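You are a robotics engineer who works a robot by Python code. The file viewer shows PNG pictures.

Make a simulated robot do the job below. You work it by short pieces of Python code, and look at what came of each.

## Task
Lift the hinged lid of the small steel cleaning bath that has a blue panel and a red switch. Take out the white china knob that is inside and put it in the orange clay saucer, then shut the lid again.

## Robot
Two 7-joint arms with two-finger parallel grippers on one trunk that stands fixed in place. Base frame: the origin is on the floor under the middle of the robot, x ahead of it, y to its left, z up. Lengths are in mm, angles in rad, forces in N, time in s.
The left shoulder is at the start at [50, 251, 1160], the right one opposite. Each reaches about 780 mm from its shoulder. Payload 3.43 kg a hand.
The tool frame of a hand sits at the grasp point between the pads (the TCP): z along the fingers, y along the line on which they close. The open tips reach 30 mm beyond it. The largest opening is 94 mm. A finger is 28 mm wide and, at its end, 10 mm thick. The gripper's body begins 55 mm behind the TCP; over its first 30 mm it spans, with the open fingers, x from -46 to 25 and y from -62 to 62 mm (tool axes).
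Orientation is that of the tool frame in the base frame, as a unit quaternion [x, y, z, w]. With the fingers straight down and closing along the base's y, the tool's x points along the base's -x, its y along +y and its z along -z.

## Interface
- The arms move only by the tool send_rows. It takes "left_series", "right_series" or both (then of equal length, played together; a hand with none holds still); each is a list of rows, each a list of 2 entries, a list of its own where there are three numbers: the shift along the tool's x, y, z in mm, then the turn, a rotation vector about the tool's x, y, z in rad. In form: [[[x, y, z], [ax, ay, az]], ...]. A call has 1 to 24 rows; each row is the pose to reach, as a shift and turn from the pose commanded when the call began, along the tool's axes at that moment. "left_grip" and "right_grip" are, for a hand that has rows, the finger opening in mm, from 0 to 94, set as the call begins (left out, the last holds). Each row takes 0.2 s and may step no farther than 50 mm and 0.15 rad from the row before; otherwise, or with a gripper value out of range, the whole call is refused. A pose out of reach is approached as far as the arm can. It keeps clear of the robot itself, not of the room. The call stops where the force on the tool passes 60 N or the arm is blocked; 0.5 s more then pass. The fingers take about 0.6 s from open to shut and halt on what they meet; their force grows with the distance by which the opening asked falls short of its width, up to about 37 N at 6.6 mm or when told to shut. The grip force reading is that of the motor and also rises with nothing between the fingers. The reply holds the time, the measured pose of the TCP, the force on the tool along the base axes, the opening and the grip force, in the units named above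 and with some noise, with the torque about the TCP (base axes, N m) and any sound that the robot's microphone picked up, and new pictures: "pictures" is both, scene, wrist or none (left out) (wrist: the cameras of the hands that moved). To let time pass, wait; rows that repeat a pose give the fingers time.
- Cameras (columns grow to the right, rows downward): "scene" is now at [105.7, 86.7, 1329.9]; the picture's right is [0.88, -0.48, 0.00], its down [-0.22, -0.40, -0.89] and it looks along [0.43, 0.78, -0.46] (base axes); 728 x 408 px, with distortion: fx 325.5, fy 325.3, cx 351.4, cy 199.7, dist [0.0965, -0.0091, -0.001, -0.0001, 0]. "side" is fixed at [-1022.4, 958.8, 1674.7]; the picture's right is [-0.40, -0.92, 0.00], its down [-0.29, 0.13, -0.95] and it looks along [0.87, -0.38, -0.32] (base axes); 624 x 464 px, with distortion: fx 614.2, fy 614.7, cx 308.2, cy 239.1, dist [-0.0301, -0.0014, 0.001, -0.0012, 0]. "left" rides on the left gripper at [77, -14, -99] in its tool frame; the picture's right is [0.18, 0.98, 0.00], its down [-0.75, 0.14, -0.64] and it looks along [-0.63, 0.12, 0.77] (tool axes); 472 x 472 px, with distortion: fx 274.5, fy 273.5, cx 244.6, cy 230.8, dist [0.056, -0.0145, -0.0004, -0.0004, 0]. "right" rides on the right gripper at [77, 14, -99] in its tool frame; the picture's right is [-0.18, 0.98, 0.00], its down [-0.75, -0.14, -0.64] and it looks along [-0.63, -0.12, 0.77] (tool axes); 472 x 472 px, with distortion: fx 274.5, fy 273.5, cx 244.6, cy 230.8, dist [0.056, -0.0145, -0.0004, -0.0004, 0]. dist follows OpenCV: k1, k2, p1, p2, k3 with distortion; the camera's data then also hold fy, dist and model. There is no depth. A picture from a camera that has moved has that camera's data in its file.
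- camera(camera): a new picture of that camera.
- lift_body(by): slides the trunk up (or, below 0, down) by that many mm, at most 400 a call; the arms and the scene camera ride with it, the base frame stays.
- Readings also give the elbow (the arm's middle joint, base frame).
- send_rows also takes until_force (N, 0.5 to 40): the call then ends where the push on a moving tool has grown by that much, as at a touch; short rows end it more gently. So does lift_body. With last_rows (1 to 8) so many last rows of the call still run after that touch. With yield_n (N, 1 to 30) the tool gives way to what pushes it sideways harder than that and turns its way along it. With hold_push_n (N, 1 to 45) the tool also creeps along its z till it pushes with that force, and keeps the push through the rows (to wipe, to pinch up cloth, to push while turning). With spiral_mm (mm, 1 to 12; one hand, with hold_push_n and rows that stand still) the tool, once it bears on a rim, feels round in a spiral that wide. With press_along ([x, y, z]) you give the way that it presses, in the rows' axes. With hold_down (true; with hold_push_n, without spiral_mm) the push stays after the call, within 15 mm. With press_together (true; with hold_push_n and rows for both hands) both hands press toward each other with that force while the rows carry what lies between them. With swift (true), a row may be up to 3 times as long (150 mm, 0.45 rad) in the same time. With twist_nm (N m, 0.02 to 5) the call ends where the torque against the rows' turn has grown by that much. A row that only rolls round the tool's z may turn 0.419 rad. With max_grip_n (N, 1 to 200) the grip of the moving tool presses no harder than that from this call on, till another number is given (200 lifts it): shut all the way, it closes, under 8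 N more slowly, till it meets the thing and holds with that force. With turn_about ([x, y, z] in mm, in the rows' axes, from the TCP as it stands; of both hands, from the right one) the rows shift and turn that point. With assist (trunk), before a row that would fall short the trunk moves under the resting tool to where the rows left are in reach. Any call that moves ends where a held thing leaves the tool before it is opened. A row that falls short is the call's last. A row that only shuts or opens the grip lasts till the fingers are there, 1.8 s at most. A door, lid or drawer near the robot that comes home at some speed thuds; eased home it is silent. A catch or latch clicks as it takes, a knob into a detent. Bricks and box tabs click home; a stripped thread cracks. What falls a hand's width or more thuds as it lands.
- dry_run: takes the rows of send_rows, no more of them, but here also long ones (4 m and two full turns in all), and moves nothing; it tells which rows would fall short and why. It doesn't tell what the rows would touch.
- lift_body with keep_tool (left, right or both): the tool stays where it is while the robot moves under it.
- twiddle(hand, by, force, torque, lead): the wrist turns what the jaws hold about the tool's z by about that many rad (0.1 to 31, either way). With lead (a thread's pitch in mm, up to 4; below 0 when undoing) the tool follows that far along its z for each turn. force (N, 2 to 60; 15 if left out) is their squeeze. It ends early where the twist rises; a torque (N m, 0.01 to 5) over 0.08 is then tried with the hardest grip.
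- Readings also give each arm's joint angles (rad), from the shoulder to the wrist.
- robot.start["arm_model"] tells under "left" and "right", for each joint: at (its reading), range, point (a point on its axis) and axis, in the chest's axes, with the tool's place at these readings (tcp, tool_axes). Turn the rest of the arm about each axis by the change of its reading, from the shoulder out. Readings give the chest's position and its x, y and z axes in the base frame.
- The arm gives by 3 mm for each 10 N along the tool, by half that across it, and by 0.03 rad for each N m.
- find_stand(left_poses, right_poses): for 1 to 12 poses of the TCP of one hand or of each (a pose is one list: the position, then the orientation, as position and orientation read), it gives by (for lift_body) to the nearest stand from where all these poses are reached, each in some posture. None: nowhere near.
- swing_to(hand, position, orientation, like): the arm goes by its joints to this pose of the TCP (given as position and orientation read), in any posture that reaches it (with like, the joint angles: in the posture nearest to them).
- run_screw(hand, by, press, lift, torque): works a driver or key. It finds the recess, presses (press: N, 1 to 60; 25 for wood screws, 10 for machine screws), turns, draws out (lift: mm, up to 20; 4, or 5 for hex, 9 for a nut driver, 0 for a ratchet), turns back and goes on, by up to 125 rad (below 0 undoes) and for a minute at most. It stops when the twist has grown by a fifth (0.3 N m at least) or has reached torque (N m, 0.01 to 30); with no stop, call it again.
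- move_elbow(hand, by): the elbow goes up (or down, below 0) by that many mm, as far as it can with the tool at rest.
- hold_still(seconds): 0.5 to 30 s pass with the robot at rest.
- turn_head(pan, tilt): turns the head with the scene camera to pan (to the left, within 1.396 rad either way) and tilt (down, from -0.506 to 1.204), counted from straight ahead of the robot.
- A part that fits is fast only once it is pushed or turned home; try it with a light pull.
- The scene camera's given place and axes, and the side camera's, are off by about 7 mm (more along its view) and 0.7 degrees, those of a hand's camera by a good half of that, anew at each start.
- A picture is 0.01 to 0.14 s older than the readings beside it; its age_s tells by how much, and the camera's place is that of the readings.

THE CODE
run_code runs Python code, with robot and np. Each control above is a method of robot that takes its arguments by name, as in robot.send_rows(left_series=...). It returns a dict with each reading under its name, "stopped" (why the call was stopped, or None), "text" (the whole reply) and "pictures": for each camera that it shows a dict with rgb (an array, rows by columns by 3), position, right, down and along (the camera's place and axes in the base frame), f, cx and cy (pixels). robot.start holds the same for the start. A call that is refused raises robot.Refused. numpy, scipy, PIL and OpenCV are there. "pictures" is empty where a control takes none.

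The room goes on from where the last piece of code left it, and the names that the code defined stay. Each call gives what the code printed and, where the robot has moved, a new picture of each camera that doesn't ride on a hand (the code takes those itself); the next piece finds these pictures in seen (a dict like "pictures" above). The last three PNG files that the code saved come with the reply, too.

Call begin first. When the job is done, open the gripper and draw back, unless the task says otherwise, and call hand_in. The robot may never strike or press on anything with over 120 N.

Request:
begin()

```text
The code runs in /workdir/runs/start0.
time: 0.0
left_position: [265.7, 305.0, 1360.9]
left_orientation: [0.0, 1.0, 0.0, 0.001]
left_ft_force: [0.6, -0.7, 0.2]
left_wrist_torque: [0.03, -0.02, -0.03]
left_gripper_width: 94.0
left_finger_force: 0.1
left_joint angles: [0.131, 2.55, 0.536, 1.532, -0.469, 2.011, -2.681]
left_elbow: [36.4, 408.5, 1408.8]
right_position: [274.5, 43.7, 1296.6]
right_orientation: [0.0, 1.0, 0.0, 0.0]
right_ft_force: [-0.3, 0.2, 0.0]
right_wrist_torque: [0.03, -0.01, 0.03]
right_gripper_width: 94.0
right_finger_force: 0.1
right_joint angles: [2.3, -0.051, -1.241, 1.274, -0.894, 1.976, -1.546]
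right_elbow: [265.2, -217.7, 1361.3]
trunk travel left (down, up): [-375.0, 57.0]
chest position: [-0.7, 1.0, 1160.4]
chest axes: [[1.0, -0.0002, 0.0], [0.0002, 1.0, 0.0], [0.0, 0.0, 1.0]]
head pan, tilt: [1.072, 0.475]
at 0 s; pictures: scene, side
```

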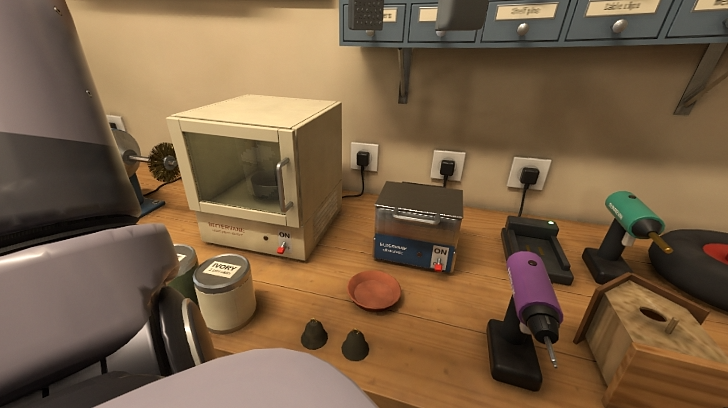

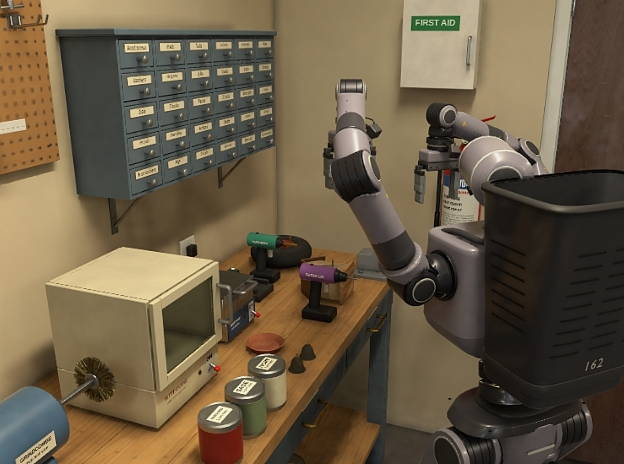

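```python
import cv2, json
from PIL import Image
print(robot.start.keys())
for k,v in robot.start.items():
    if k not in ('pictures','text'): print(k, v)
for n,p in robot.start['pictures'].items():
    print(n, {k:v for k,v in p.items() if k!='rgb'})
def save(img,name,scale=1,crop=None):
    if crop is not None:
        x0,y0,x1,y1=crop
        img=img[y0:y1,x0:x1]
    if scale!=1: img=cv2.resize(img,None,fx=scale,fy=scale,interpolation=cv2.INTER_CUBIC)
    Image.fromarray(img).save(name)
save(robot.start['pictures']['scene']['rgb'],'a.png',5,(320,140,520,330))
save(robot.start['pictures']['side']['rgb'],'b.png',4,(160,220,400,420))
```

```text
dict_keys(['stopped', 'text', 'time', 'left_position', 'left_orientation', 'left_ft_force', 'left_wrist_torque', 'left_gripper_width', 'left_finger_force', 'left_joint angles', 'left_elbow', 'right_position', 'right_orientation', 'right_ft_force', 'right_wrist_torque', 'right_gripper_width', 'right_finger_force', 'right_joint angles', 'right_elbow', 'trunk travel left (down, up)', 'chest position', 'chest axes', 'head pan, tilt', 'pictures', 'arm_model'])
stopped None
time 0.0
left_position [265.7, 305.0, 1360.9]
left_orientation [0.0, 1.0, 0.0, 0.001]
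left_ft_force [0.6, -0.7, 0.2]
left_wrist_torque [0.03, -0.02, -0.03]
left_gripper_width 94.0
left_finger_force 0.1
left_joint angles [0.131, 2.55, 0.536, 1.532, -0.469, 2.011, -2.681]
left_elbow [36.4, 408.5, 1408.8]
right_position [274.5, 43.7, 1296.6]
right_orientation [0.0, 1.0, 0.0, 0.0]
right_ft_force [-0.3, 0.2, 0.0]
right_wrist_torque [0.03, -0.01, 0.03]
right_gripper_width 94.0
right_finger_force 0.1
right_joint angles [2.3, -0.051, -1.241, 1.274, -0.894, 1.976, -1.546]
right_elbow [265.2, -217.7, 1361.3]
trunk travel left (down, up) [-375.0, 57.0]
chest position [-0.7, 1.0, 1160.4]
chest axes [[1.0, -0.0002, 0.0], [0.0002, 1.0, 0.0], [0.0, 0.0, 1.0]]
head pan, tilt [1.072, 0.475]
arm_model {'left': {'at': [0.13003, 2.54958, 0.53651, 1.53275, -0.46949, 2.00992, -2.68083], 'range': [[-1.15192, 2.96706], [-0.40143, 2.56563], [-2.56563, 2.56563], [0.03491, 2.51327], [-2.86234, 2.86234], [-2.00713, 2.00713], [-3.00197, 3.00197]], 'point': [[50.0, 186.7, 0.0], [50.0, 251.1, 0.0], [40.4, 301.0, 73.5], [34.3, 408.7, 252.8], [106.2, 383.1, 308.1], [265.0, 304.2, 391.4], [265.0, 304.2, 336.4]], 'axis': [[0.0, -1.0, 0.0], [0.9916, 0.0, 0.1297], [0.1076, -0.5581, -0.8228], [0.5691, 0.7132, -0.4093], [-0.8106, 0.4027, -0.4252], [0.4448, 0.8956, 0.0003], [-0.0002, -0.0002, 1.0]], 'slides': [False, False, False, False, False, False, False], 'tcp': [265.0, 304.3, 201.4], 'tool_axes': [[-1.0, 0.0002, -0.0002], [0.0002, 1.0, 0.0002], [0.0002, 0.0002, -1.0]]}, 'right': {'at': [2.30069, -0.05114, -1.24163, 1.27339, -0.89396, 1.97571, -1.54671], 'range': [[-1.15192, 2.96706], [-0.40143, 2.56563], [-2.56563, 2.56563], [0.03491, 2.51327], [-2.86234, 2.86234], [-2.00713, 2.00713], [-3.00197, 3.00197]], 'point': [[50.0, -186.7, 0.0], [50.0, -251.1, 0.0], [116.4, -246.6, 59.5], [266.5,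 -217.0, 202.4], [280.1, -136.9, 250.2], [275.7, 43.0, 327.5], [275.7, 43.0, 272.5]], 'axis': [[0.0, -1.0, 0.0], [0.6668, 0.0, -0.7452], [0.7442, 0.0511, 0.6659], [-0.6187, -0.3228, 0.7162], [-0.0225, 0.9186, 0.3946], [-0.9997, -0.0244, -0.0001], [0.0, 0.0008, -1.0]], 'slides': [False, False, False, False, False, False, False], 'tcp': [275.7, 43.1, 137.5], 'tool_axes': [[-1.0, -0.0003, 0.0], [-0.0003, 1.0, 0.0008], [0.0, 0.0008, -1.0]]}}
scene {'position': array([ 105.7,   86.7, 1329.9]), 'right': array([ 0.8781, -0.4785,  0.    ]), 'down': array([-0.2189, -0.4017, -0.8892]), 'along': array([ 0.4255,  0.7808, -0.4574]), 'f': 325.5, 'cx': 351.4, 'cy': 199.7, 'fy': 325.3, 'dist': array([ 0.0965, -0.0091, -0.001 , -0.0001,  0.    ]), 'model': 'radial', 'age_s': 0.024}
right {'position': array([ 198.7,   57.3, 1396.1]), 'right': array([1.833e-01, 9.830e-01, 9.000e-04]), 'down': array([ 0.7543, -0.1411,  0.6412]), 'along': array([ 0.6305, -0.1168, -0.7674]), 'f': 274.5, 'cx': 244.6, 'cy': 230.8, 'fy': 273.5, 'dist': array([ 0.056 , -0.0145, -0.0004, -0.0004,  0.    ]), 'model': 'radial', 'age_s': 0.038}
left {'position': array([ 189. ,  289.9, 1461.5]), 'right': array([-0.185 ,  0.9828,  0.0012]), 'down': array([0.7536, 0.1411, 0.6419]), 'along': array([ 0.6306,  0.1196, -0.7668]), 'f': 274.5, 'cx': 244.6, 'cy': 230.8, 'fy': 273.5, 'dist': array([ 0.056 , -0.0145, -0.0004, -0.0004,  0.    ]), 'model': 'radial', 'age_s': 0.043}
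side {'position': array([-1022.4,   958.8,  1674.7]), 'right': array([-0.3983, -0.9172,  0.    ]), 'down': array([-0.29  ,  0.1259, -0.9487]), 'along': array([ 0.8702, -0.3779, -0.3162]), 'f': 614.2, 'cx': 308.2, 'cy': 239.1, 'fy': 614.7, 'dist': array([-0.0301, -0.0014,  0.001 , -0.0012,  0.    ]), 'model': 'radial', 'age_s': 0.034}
at 0 s; pictures: a.png, b.png
```

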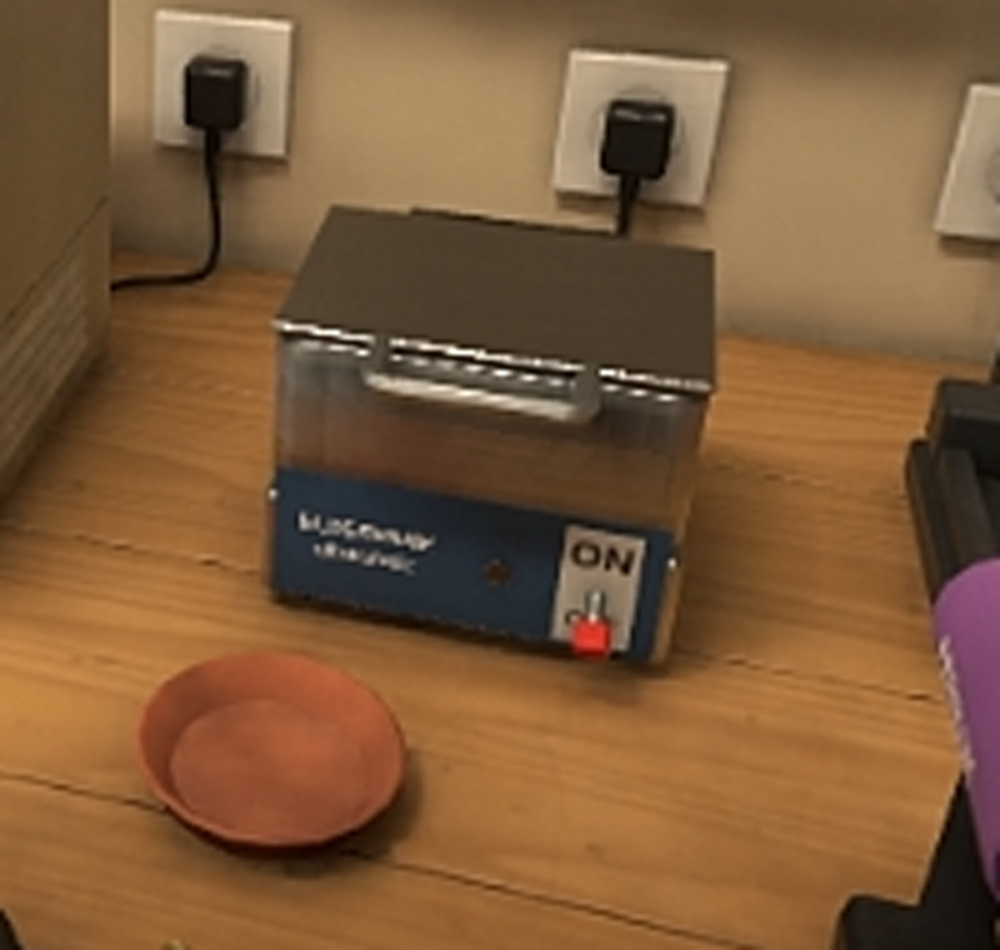

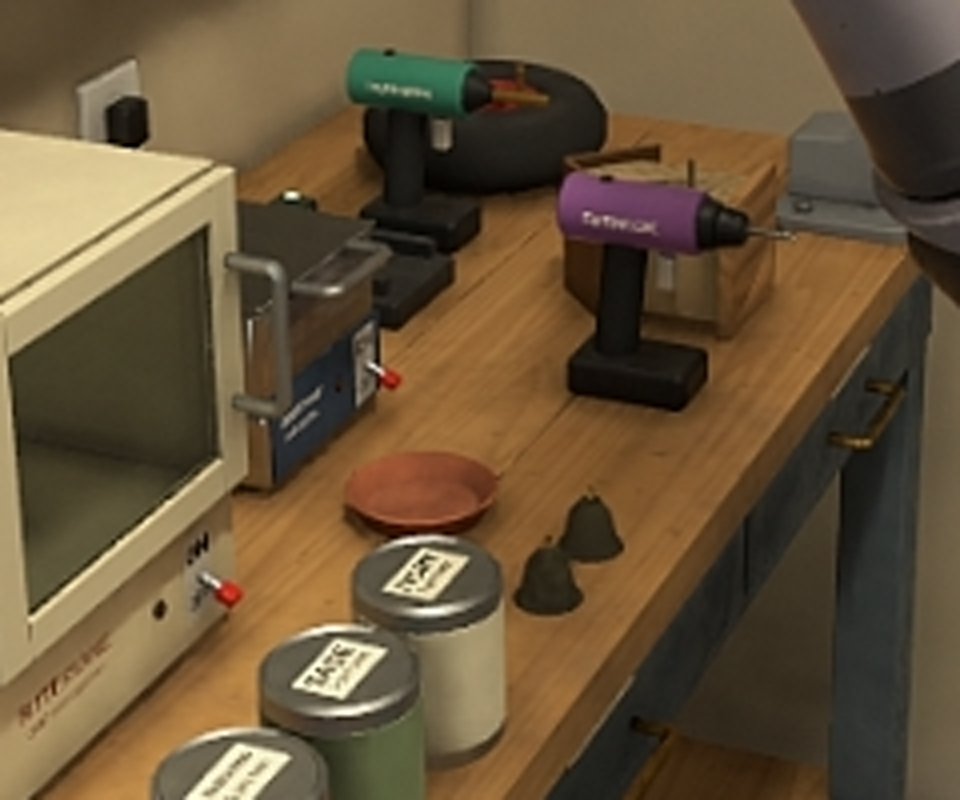

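```python
from scipy.spatial.transform import Rotation as Rot
def Kd(p):
    return np.array([[p['f'],0,p['cx']],[0,p.get('fy',p['f']),p['cy']],[0,0,1.]]), np.array(p.get('dist',np.zeros(5)),float)
def Rc(p):
    M=np.array([p['right'],p['down'],p['along']],float).T
    U,S,Vt=np.linalg.svd(M); return U@Vt
def ray(p,uv):
    K,d=Kd(p)
    n=cv2.undistortPointsIter(np.array([[uv]],float),K,d,None,None,(3,100,1e-9))[0,0]
    v=Rc(p)@np.array([n[0],n[1],1.]); return np.array(p['position'],float), v/np.linalg.norm(v)
def proj(p,X):
    K,d=Kd(p); X=np.atleast_2d(np.array(X,float))
    Xc=(X-p['position'])@Rc(p)
    return cv2.projectPoints(Xc,np.zeros(3),np.zeros(3),K,d)[0][:,0]
def tri(*obs):
    A=np.zeros((3,3));b=np.zeros(3);rs=[]
    for p,uv in obs:
        o,v=ray(p,uv);M=np.eye(3)-np.outer(v,v);A+=M;b+=M@o;rs.append((o,M))
    X=np.linalg.solve(A,b)
    return X.round(1),[round(float(np.linalg.norm(M@(X-o))),1) for o,M in rs]
def onz(p,uv,z):
    o,v=ray(p,uv);return (o+v*(z-o[2])/v[2]).round(1)
S0=robot.start['pictures']['scene'];D0=robot.start['pictures']['side']
a=lambda x,y:(320+(x+.5)/5-.5,140+(y+.5)/5-.5)
b=lambda x,y:(160+(x+.5)/4-.5,220+(y+.5)/4-.5)
print('switch',tri((S0,a(591,638)),(D0,b(390,378))))
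print('saucer',tri((S0,a(272,748)),(D0,b(421,487))))
print('lid FR',tri((S0,a(714,385)),(D0,b(375,222))))
print('handle L',tri((S0,a(372,380)),(D0,b(335,291))))
print('handle R',tri((S0,a(590,412)),(D0,b(385,251))))
print('bottom FL',tri((S0,a(275,600)),(D0,b(272,487))))
print('drill tip',tri((S0,(556,366)),(D0,b(795,237))))
save(robot.start['pictures']['left']['rgb'],'a.png',2)
save(robot.start['pictures']['right']['rgb'],'b.png',2)
```

```text
switch (array([500.5, 456.5, 916.6]), [0.1, 0.1])
saucer (array([368.7, 480.3, 898.4]), [0.5, 0.5])
lid FR (array([ 539. ,  451.9, 1022.2]), [0.6, 0.6])
handle L (array([ 431.1,  516.1, 1022. ]), [0.1, 0.1])
handle R (array([ 488.8,  461.5, 1020.2]), [0.3, 0.3])
bottom FL (array([425.2, 566.6, 888.6]), [1.0, 1.0])
drill tip (array([ 395.9,  189.6, 1022. ]), [1.3, 1.3])
at 0 s; pictures: a.png, b.png
```

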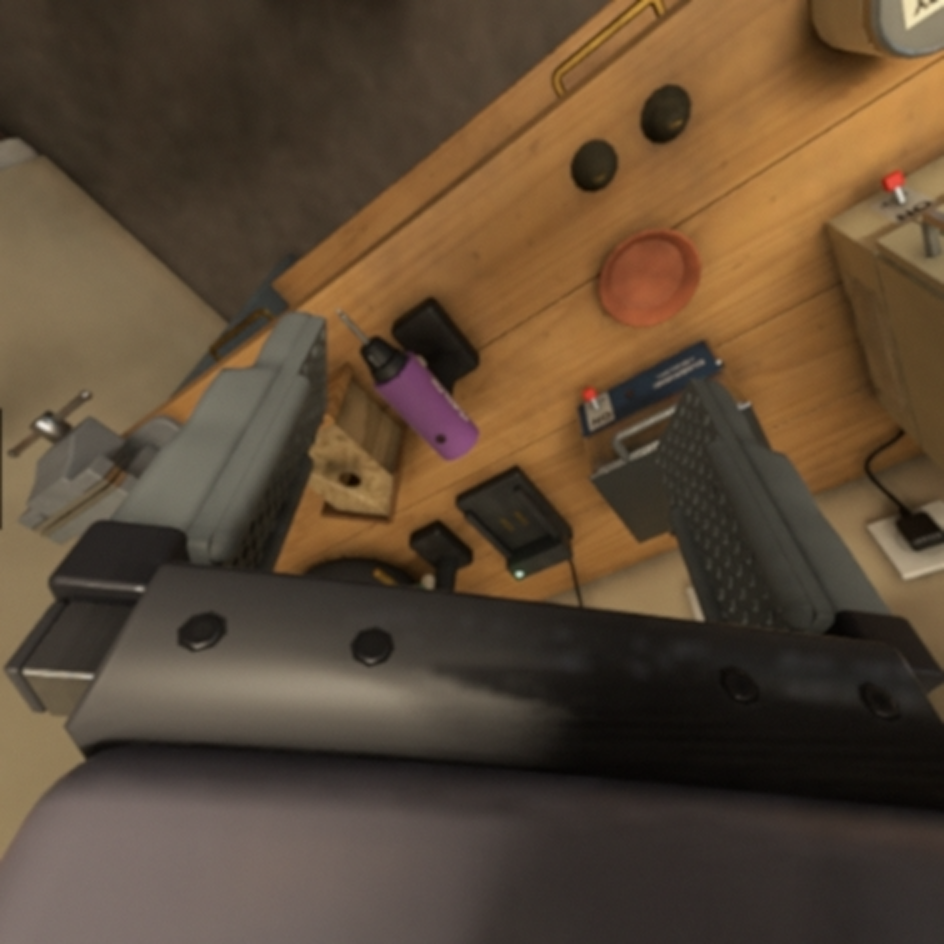

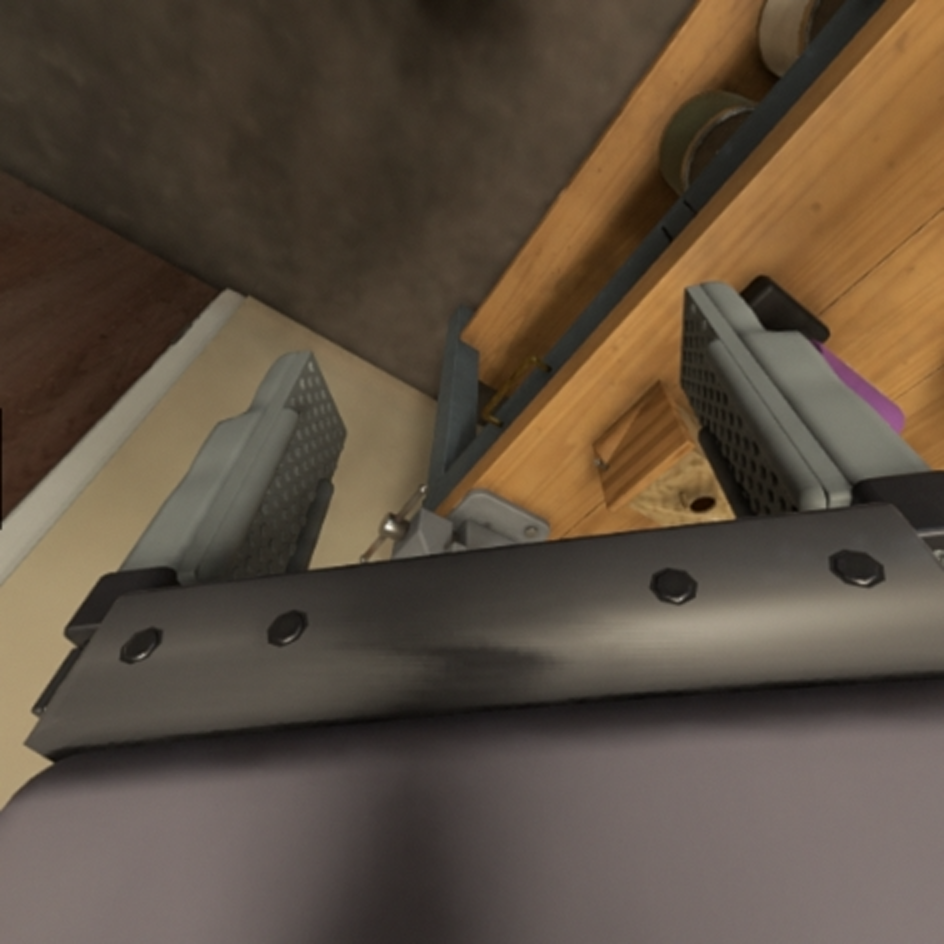

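```python
for n,uv in dict(FL=a(277,322),FR=a(714,385),BR=a(714,251),BL=a(332,207),hL=a(372,380),hR=a(590,412),hingeL=a(412,211)).items():
    print(n,onz(S0,uv,1022))
L0=robot.start['pictures']['left']
h=lambda x,y:((x+.5)/2-.5,(y+.5)/2-.5)
print('switch',tri((S0,a(591,638)),(D0,b(390,378)),(L0,h(590,395))))
print('FR',tri((S0,a(714,385)),(D0,b(375,222)),(L0,h(591,477))))
print('BR',tri((S0,a(714,251)),(L0,h(640,541))))
print('saucer',tri((S0,a(272,748)),(D0,b(421,487)),(L0,h(650,277))))
print('box top FR',tri((S0,(293,128)),(D0,(218,262))))
print('box top BR',onz(S0,(341,101),1140))
print('box switch',tri((S0,(281,250)),(D0,(217,368)),(L0,h(893,182))))
print('cab bottom left front',tri((S0,(340,44)),(D0,(131,199))))
print('bracket', tri((S0,(402,102)),(D0,(114,232))))
save(S0['rgb'],'a.png',2)
save(D0['rgb'],'b.png',2)
```

```text
FL [ 424.8  572.9 1022. ]
FR [ 540.4  453.  1022. ]
BR [ 626.2  538.  1022. ]
BL [ 508.2  657.2 1022. ]
hL [ 431.2  516.2 1022. ]
hR [ 487.   459.7 1022. ]
hingeL [ 537.9  635.7 1022. ]
switch (array([505.9, 461.5, 917.1]), [5.0, 6.6, 10.9])
FR (array([ 542. ,  457.2, 1024. ]), [4.2, 6.7, 10.4])
BR (array([ 659.2,  567.5, 1001.9]), [0.8, 0.8])
saucer (array([371. , 485.1, 899.1]), [4.6, 5.1, 9.0])
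box top FR (array([ 282. ,  620.7, 1179.1]), [3.7, 3.7])
box top BR [ 568.4 1001.8 1140. ]
box switch (array([246.3, 650.1, 926. ]), [3.2, 6.1, 9.1])
cab bottom left front (array([ 456.3,  780.6, 1300.8]), [0.2, 0.2])
bracket (array([ 653.4,  809.9, 1161.9]), [1.3, 1.3])
at 0 s; pictures: a.png, b.png
```

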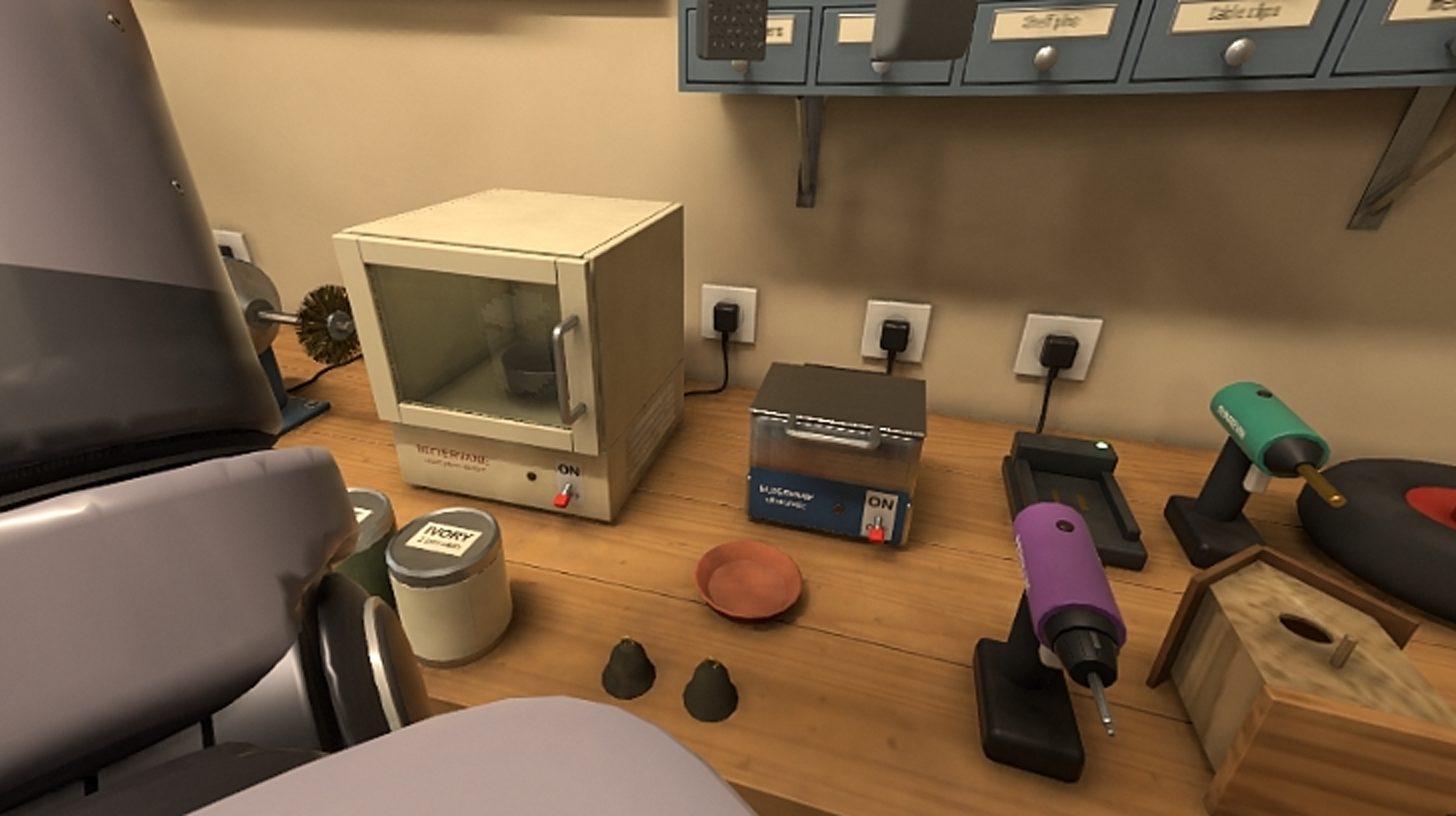

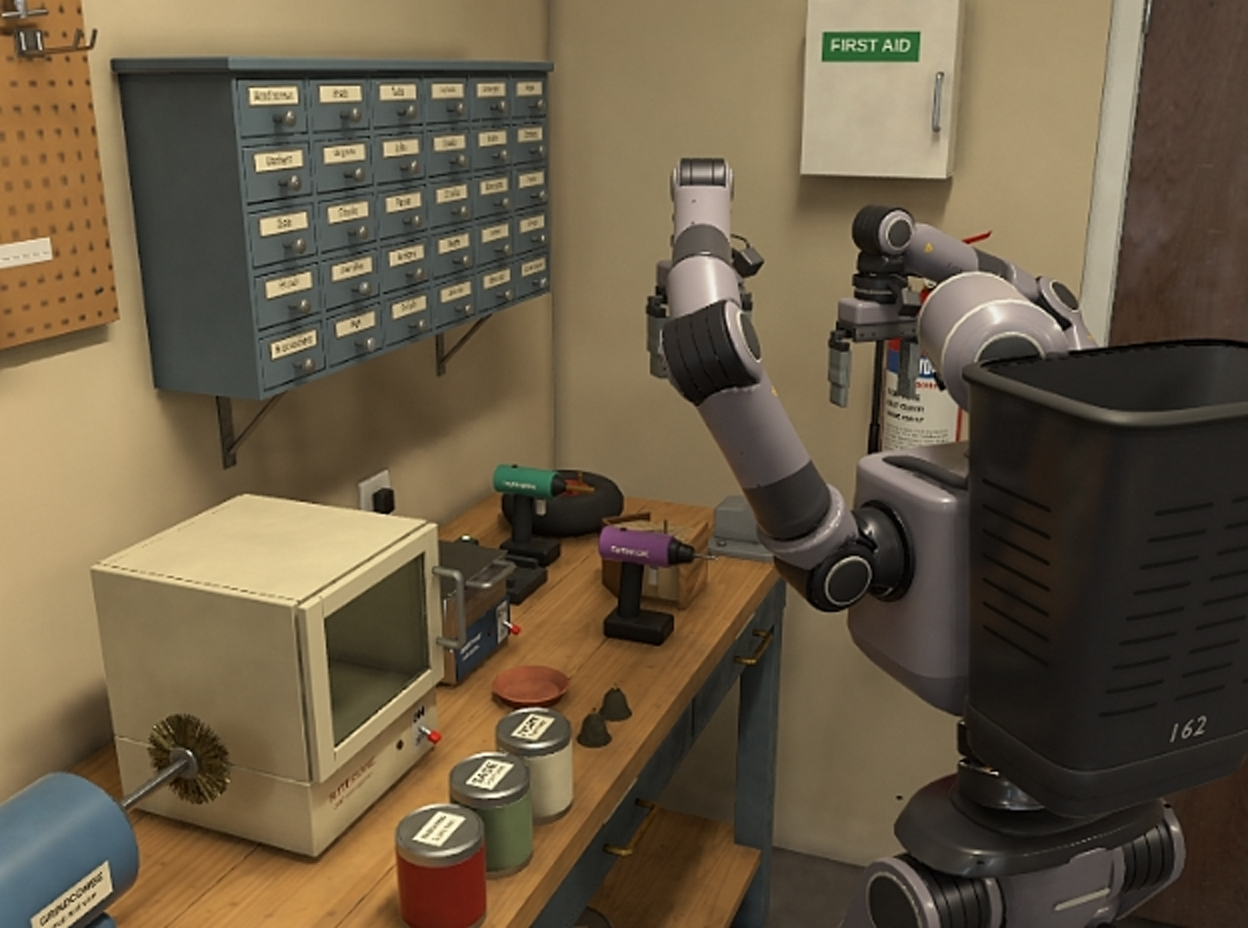

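```python
from scipy.optimize import least_squares
U=np.array([0.694,-0.720,0]);U/=np.linalg.norm(U);N=np.array([-U[1],U[0],0]);Z=np.array([0,0,1.])
O=np.array([482.6,513,0.])
def W(u,n,z): return O+u*U+n*N+z*Z
def B(X): d=np.array(X,float)-O; return np.array([d@U,d@N,d[2]]).round(1)
def Rp(pitch,sx=1):
    p=np.radians(pitch); z=np.cos(p)*N-np.sin(p)*Z; x=sx*U; return np.array([x,np.cross(z,x),z]).T
def Rdown(tilt=0):
    p=np.radians(90-tilt); z=np.cos(p)*N-np.sin(p)*Z; y=-U; return np.array([np.cross(y,z),y,z]).T
AM=robot.start['arm_model']['left']
last=robot.start
def fk(q,chest=None):
    if chest is None: chest=np.array(last['chest position'])
    R=np.eye(3);t=np.zeros(3);pts=[]
    for i in range(7):
        p=np.array(AM['point'][i]);ax=np.array(AM['axis'][i]);ax=ax/np.linalg.norm(ax)
        pts.append(R@p+t+chest)
        Ri=Rot.from_rotvec(ax*(q[i]-AM['at'][i])).as_matrix()
        t=R@(p-Ri@p)+t;R=R@Ri
    return R@np.array(AM['tcp'])+t+chest, R@np.array(AM['tool_axes']).T, np.array(pts)
lo,hi=np.array(AM['range']).T
def ik(P,R,q0,w=2.0,chest=None):
    def f(q):
        p,r,_=fk(q,chest); return np.r_[p-P,200*Rot.from_matrix(r@R.T).as_rotvec(),w*(q-q0)]
    s=least_squares(f,np.clip(q0,lo+.02,hi-.02),bounds=(lo+.01,hi-.01))
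    return s.x,np.linalg.norm(s.fun[:6])
def pose(r=None):
    r=r or last
    return np.array(r['left_position'],float),Rot.from_quat(r['left_orientation']).as_matrix()
def rows_to(wps,start=None,step=30,astep=0.1,hold=0):
    P0,R0=start or pose()
    rows=[];P,R=P0,R0
    for P1,R1 in wps:
        rv=Rot.from_matrix(R.T@R1).as_rotvec()
        k=max(1,int(np.ceil(max(np.linalg.norm(P1-P)/step,np.linalg.norm(rv)/astep))))
        for i in range(1,k+1):
            Pi=P+(P1-P)*i/k;Ri=R@Rot.from_rotvec(rv*i/k).as_matrix()
            rows.append([(R0.T@(Pi-P0)).tolist(),Rot.from_matrix(R0.T@Ri).as_rotvec().tolist()])
        P,R=P1,R1
    return rows+[rows[-1]]*hold
q0=np.array(last['left_joint angles'])
rng=np.random.default_rng(0)
for name,P,R in [('look',W(0,-120,1160),Rdown(20)),('in',W(0,55,960),Rdown(0)),('h+',W(0,-40,1028),Rp(45,1)),('h-',W(0,-40,1028),Rp(45,-1)),('o+',W(0,160,1180),Rp(60,1)),('o-',W(0,160,1180),Rp(60,-1))]:
    q,e=ik(P,R,q0);print(name,q.round(2),round(e,1),'elbow',B(fk(q)[2][3]),'wrist',B(fk(q)[2][5]))
print(B([50,251,1160]))
print(robot.dry_run(left_series=rows_to([(W(0,-120,1160),Rdown(20))],step=40,astep=.12))['text'])
```

```text
look [-0.01  2.38  0.1   1.9  -1.1   1.23 -1.99] 0.0 elbow [-243.7 -334.8 1376.8] wrist [ 1.0000e-01 -1.8490e+02  1.3386e+03]
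in [-1.14  2.51  0.05  0.77 -0.32  1.18 -2.82] 1.2 elbow [ -81.4 -207.9 1242.2] wrist [-4.0000e-01  5.3500e+01  1.1503e+03]
h+ [-0.6   1.85  0.48  2.05 -2.24  1.27  0.02] 0.1 elbow [-271.9 -249.  1224.7] wrist [-1.0000e-01 -1.7420e+02  1.1625e+03]
h- [-0.4   2.1   0.12  2.05 -2.15  1.05 -2.94] 0.1 elbow [-242.2 -259.8 1294. ] wrist [ 1.0000e-01 -1.7440e+02  1.1624e+03]
o+ [-1.13  2.56  0.65  0.16 -1.    1.3  -1.31] 8.4 elbow [ -59.2 -214.8 1253.5] wrist [  -2.4   54.8 1340. ]
o- [-0.56  2.56 -0.17  1.39 -1.77  0.37 -2.99] 116.4 elbow [-131.6 -271.1 1358.8] wrist [ -14.9  -34.6 1241.2]
[-111.6 -493.3 1160. ]
every row is in reach
at 0 s; pictures: scene, side
```

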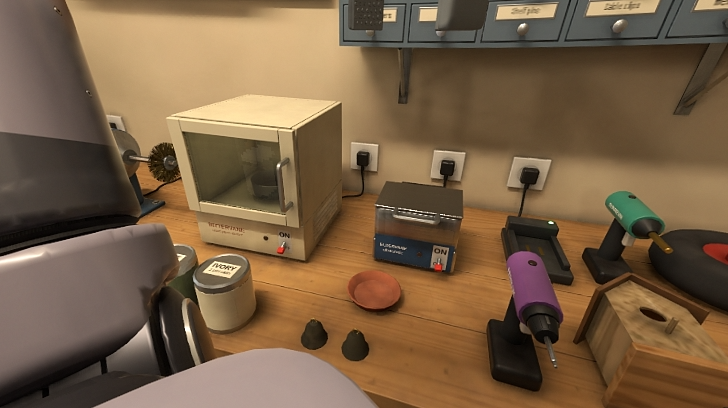

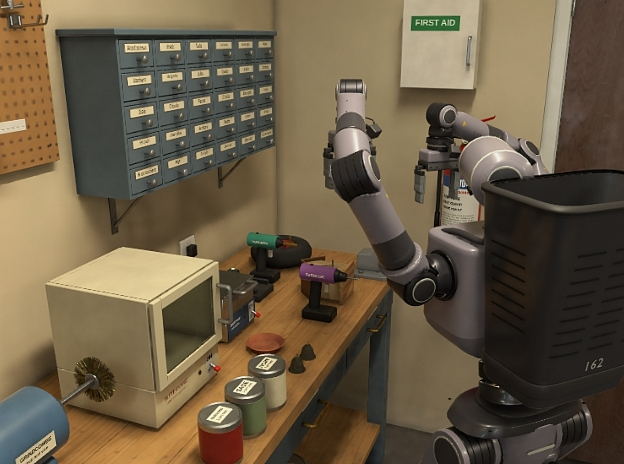

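```python
def status(r=None):
    r=r or last
    P,R=pose(r)
    print('t',r['time'],'stop',r['stopped'],'TCP',B(P),'z',(np.array([U,N,Z])@R[:,2]).round(3),'x',(np.array([U,N,Z])@R[:,0]).round(3),'F',(np.array([U,N,Z])@r['left_ft_force']).round(1),'T',(np.array([U,N,Z])@r['left_wrist_torque']).round(2),'w',r['left_gripper_width'],'gf',r['left_finger_force'],'q',r['left_joint angles'],'elb',B(r['left_elbow']),'chest',r.get('chest position'))
    for l in r['text'].split('\n'):
        if any(k in l.lower() for k in ('sound','heard','short','note','thud','click')): print('  !!',l)
def go(wps,step=30,astep=0.1,hold=0,**kw):
    global last
    rows=rows_to(wps,step=step,astep=astep,hold=hold)
    assert len(rows)<=24,len(rows)
    last=robot.send_rows(left_series=rows,**kw);status();return last
def cam(n='left'):
    r=robot.camera(camera=n);return r['pictures'][n]
go([(W(0,-70,1135),Rdown(10))],step=25,astep=.08)
print(last['text'])
V1=cam();save(V1['rgb'],'a.png',2)
```

```text
t 3.1 stop None TCP [-3.0000e-01 -7.0600e+01  1.1356e+03] z [-0.001  0.168 -0.986] x [-0.002 -0.986 -0.168] F [ 0.3 -0.4 -0.3] T [-0.01 -0.01  0.01] w 94.0 gf 0.1 q [-0.284, 2.258, 0.251, 1.599, -1.056, 1.37, -2.173] elb [-222.7 -283.  1337. ] chest [-0.8, 1.0, 1160.7]
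time: 3.1
left_position: [431.6, 464.2, 1135.6]
left_orientation: [-0.372, 0.925, 0.032, 0.078]
left_ft_force: [-0.1, -0.5, -0.3]
left_wrist_torque: [-0.01, 0.0, 0.01]
left_gripper_width: 94.0
left_finger_force: 0.1
left_joint angles: [-0.284, 2.258, 0.251, 1.599, -1.056, 1.37, -2.173]
left_elbow: [124.3, 476.9, 1337.0]
right_position: [274.4, 43.7, 1296.6]
right_orientation: [0.0, 1.0, 0.0, 0.0]
right_ft_force: [-0.7, 0.1, -0.2]
right_wrist_torque: [-0.04, -0.01, 0.0]
right_gripper_width: 94.0
right_finger_force: 0.0
right_joint angles: [2.3, -0.051, -1.243, 1.276, -0.894, 1.974, -1.546]
right_elbow: [266.6, -219.5, 1361.9]
left joints allow a turn about the tool's z of: [0.873, -5.236]
trunk travel left (down, up): [-375.0, 57.0]
chest position: [-0.8, 1.0, 1160.7]
chest axes: [[1.0, 0.0, 0.0001], [0.0, 1.0, -0.0001], [-0.0001, 0.0001, 1.0]]
head pan, tilt: [1.072, 0.475]
at 3 s; pictures: scene, side, a.png
```

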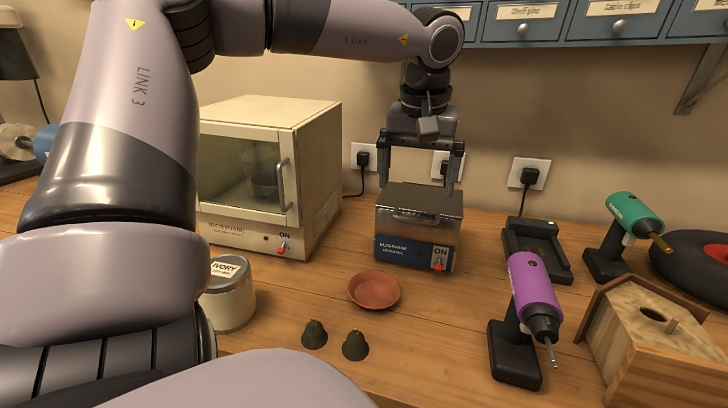

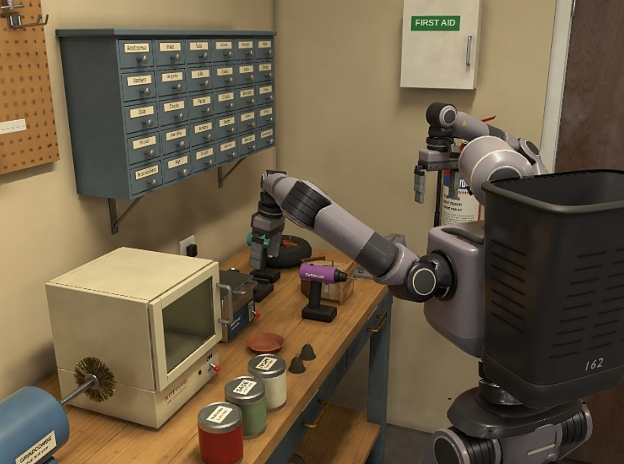

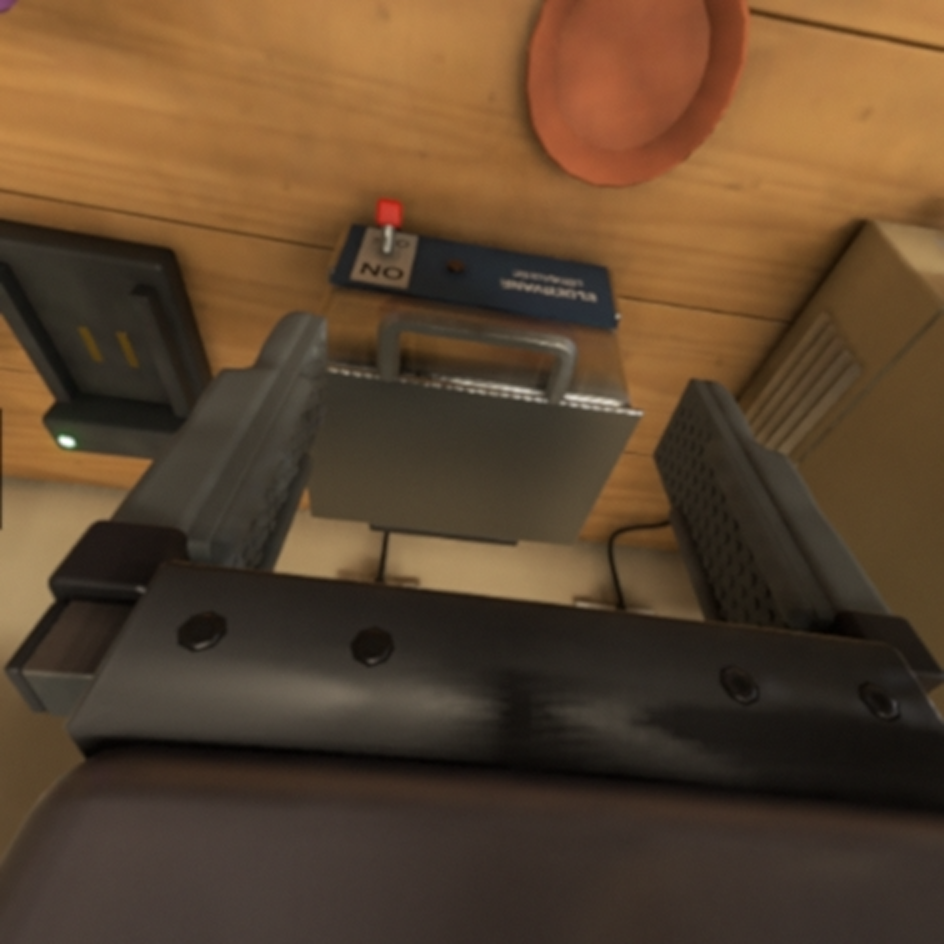

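```python
np.set_printoptions(suppress=True)
views={'V1':(V1,pose())}
def snap(name):
    global last
    r=robot.camera(camera='left');p=r['pictures']['left']
    views[name]=(p,pose(r) if 'left_position' in r else pose());return p
go([(W(0,-150,1075),Rdown(30))],step=20,astep=.06,hold=2)
V2=snap('V2');save(V2['rgb'],'a.png',2)
Rm=Rot.from_rotvec(Z*np.radians(90)).as_matrix()@Rdown(0)
print(np.array([U,N,Z])@Rm)
go([(W(10,-70,1140),Rdown(10))],step=20,astep=.06)
go([(W(30,-10,1120),Rp(80,1))],step=20,astep=.1,hold=2)
V3=snap('V3');save(V3['rgb'],'b.png',2)
```

```text
t 4.8 stop None TCP [   0.4 -149.7 1074.4] z [ 0.006  0.504 -0.864] x [ 0.001 -0.864 -0.504] F [ 0.4 -0.5  0.2] T [ 0.02 -0.01  0.  ] w 94.0 gf 0.1 q [-0.037, 2.281, 0.028, 2.276, -1.593, 1.079, -1.501] elb [-254.1 -318.2 1356.7] chest [-0.8, 1.1, 1160.7]
[[ 1. -0. -0.]
 [-0. -1.  0.]
 [-0.  0. -1.]]
t 6.4 stop None TCP [   9.4  -71.  1141.1] z [-0.001  0.172 -0.985] x [-0.002 -0.985 -0.172] F [-0.4  0.1  0.2] T [-0.    0.01 -0.04] w 94.0 gf 0.0 q [-0.309, 2.286, 0.278, 1.58, -1.038, 1.372, -2.166] elb [-219.  -285.1 1346.1] chest [-0.5, 1.1, 1160.7]
t 10.1 stop None TCP [  30.1   -8.4 1118.3] z [-0.01   0.176 -0.984] x [ 1.     0.009 -0.009] F [-0.6  1.   0.1] T [ 0.01 -0.02 -0.04] w 94.0 gf 0.1 q [-0.578, 2.395, 0.309, 1.271, -0.935, 1.304, -0.754] elb [-161.7 -257.4 1333. ] chest [-0.8, 1.1, 1159.9]
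at 10 s; pictures: scene, side, a.png, b.png
```

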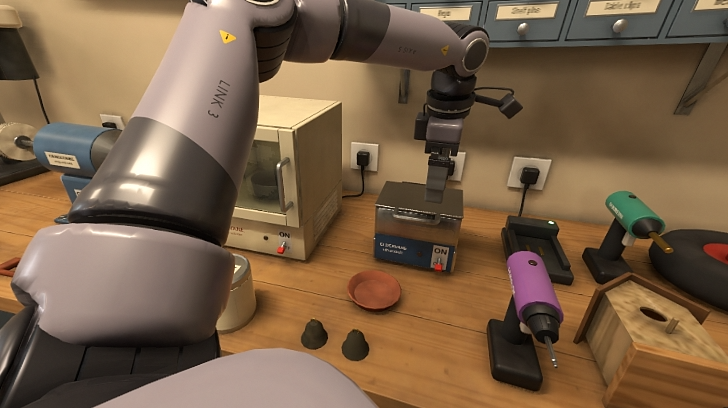

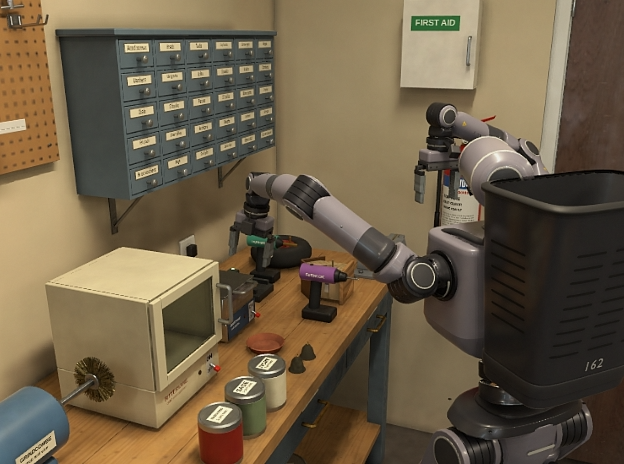

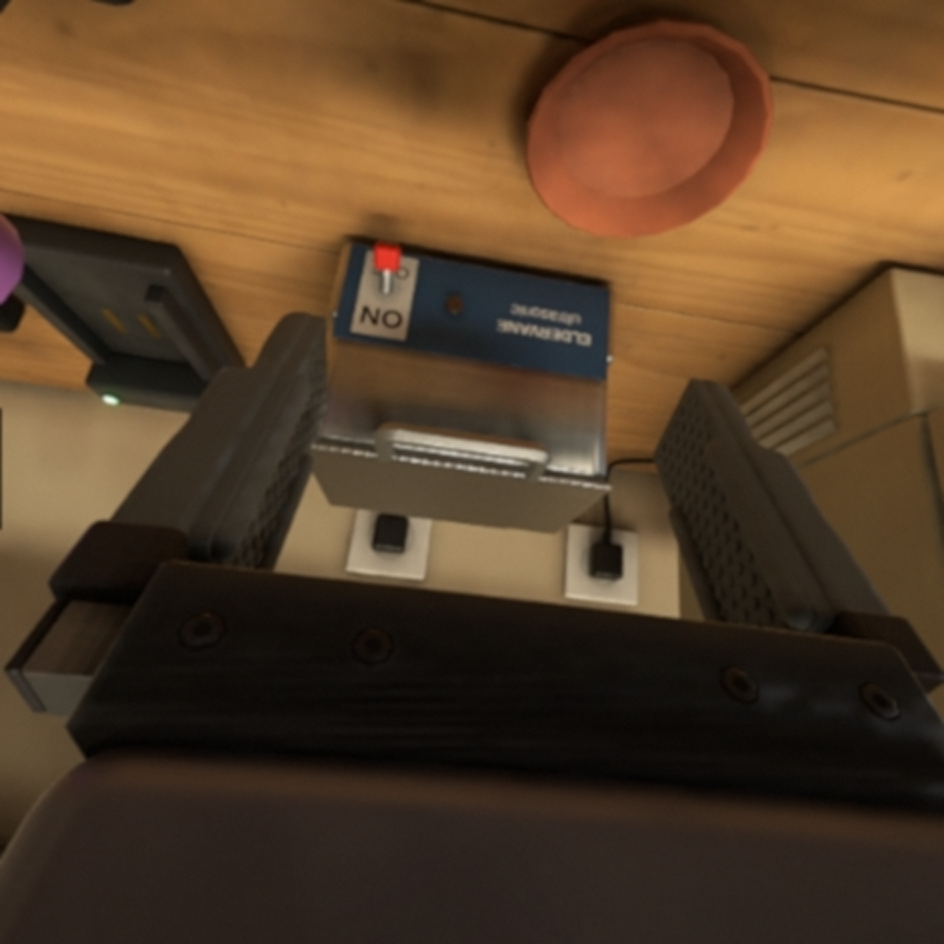

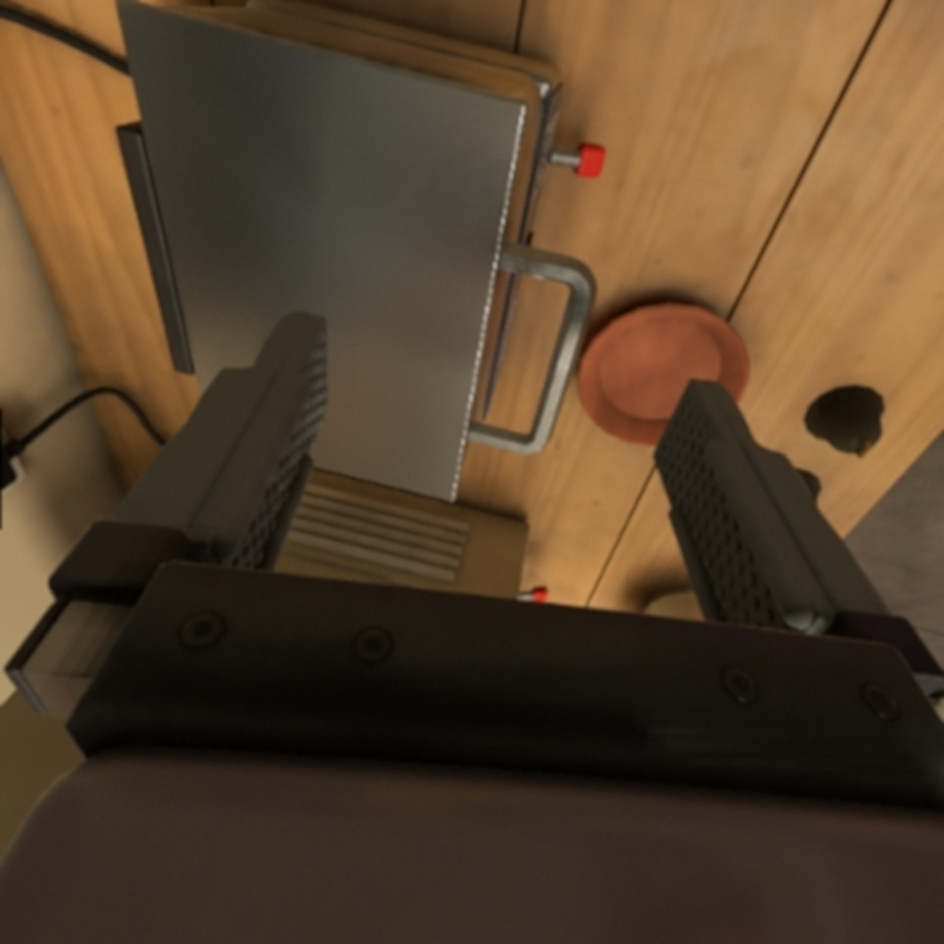

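```python
go([(W(0,-100,1095),Rp(40,1))],step=20,astep=.06,hold=2)
V4=snap('V4');save(V4['rgb'],'a.png',2)
save(V3['rgb'],'b.png',4,(40,0,320,270))
save(V1['rgb'],'c.png',5,(140,85,340,290))
```

```text
t 12.9 stop None TCP [  -0.9 -101.1 1095.4] z [ 0.005  0.765 -0.644] x [ 1.    -0.003  0.004] F [-0.5  0.1  0.7] T [0.01 0.04 0.  ] w 94.0 gf 0.0 q [-0.084, 2.276, 0.002, 2.299, -2.049, 1.114, 0.311] elb [-249.1 -311.2 1349.4] chest [-0.7, 1.0, 1160.4]
at 13 s; pictures: scene, side, a.png, b.png, c.png
```

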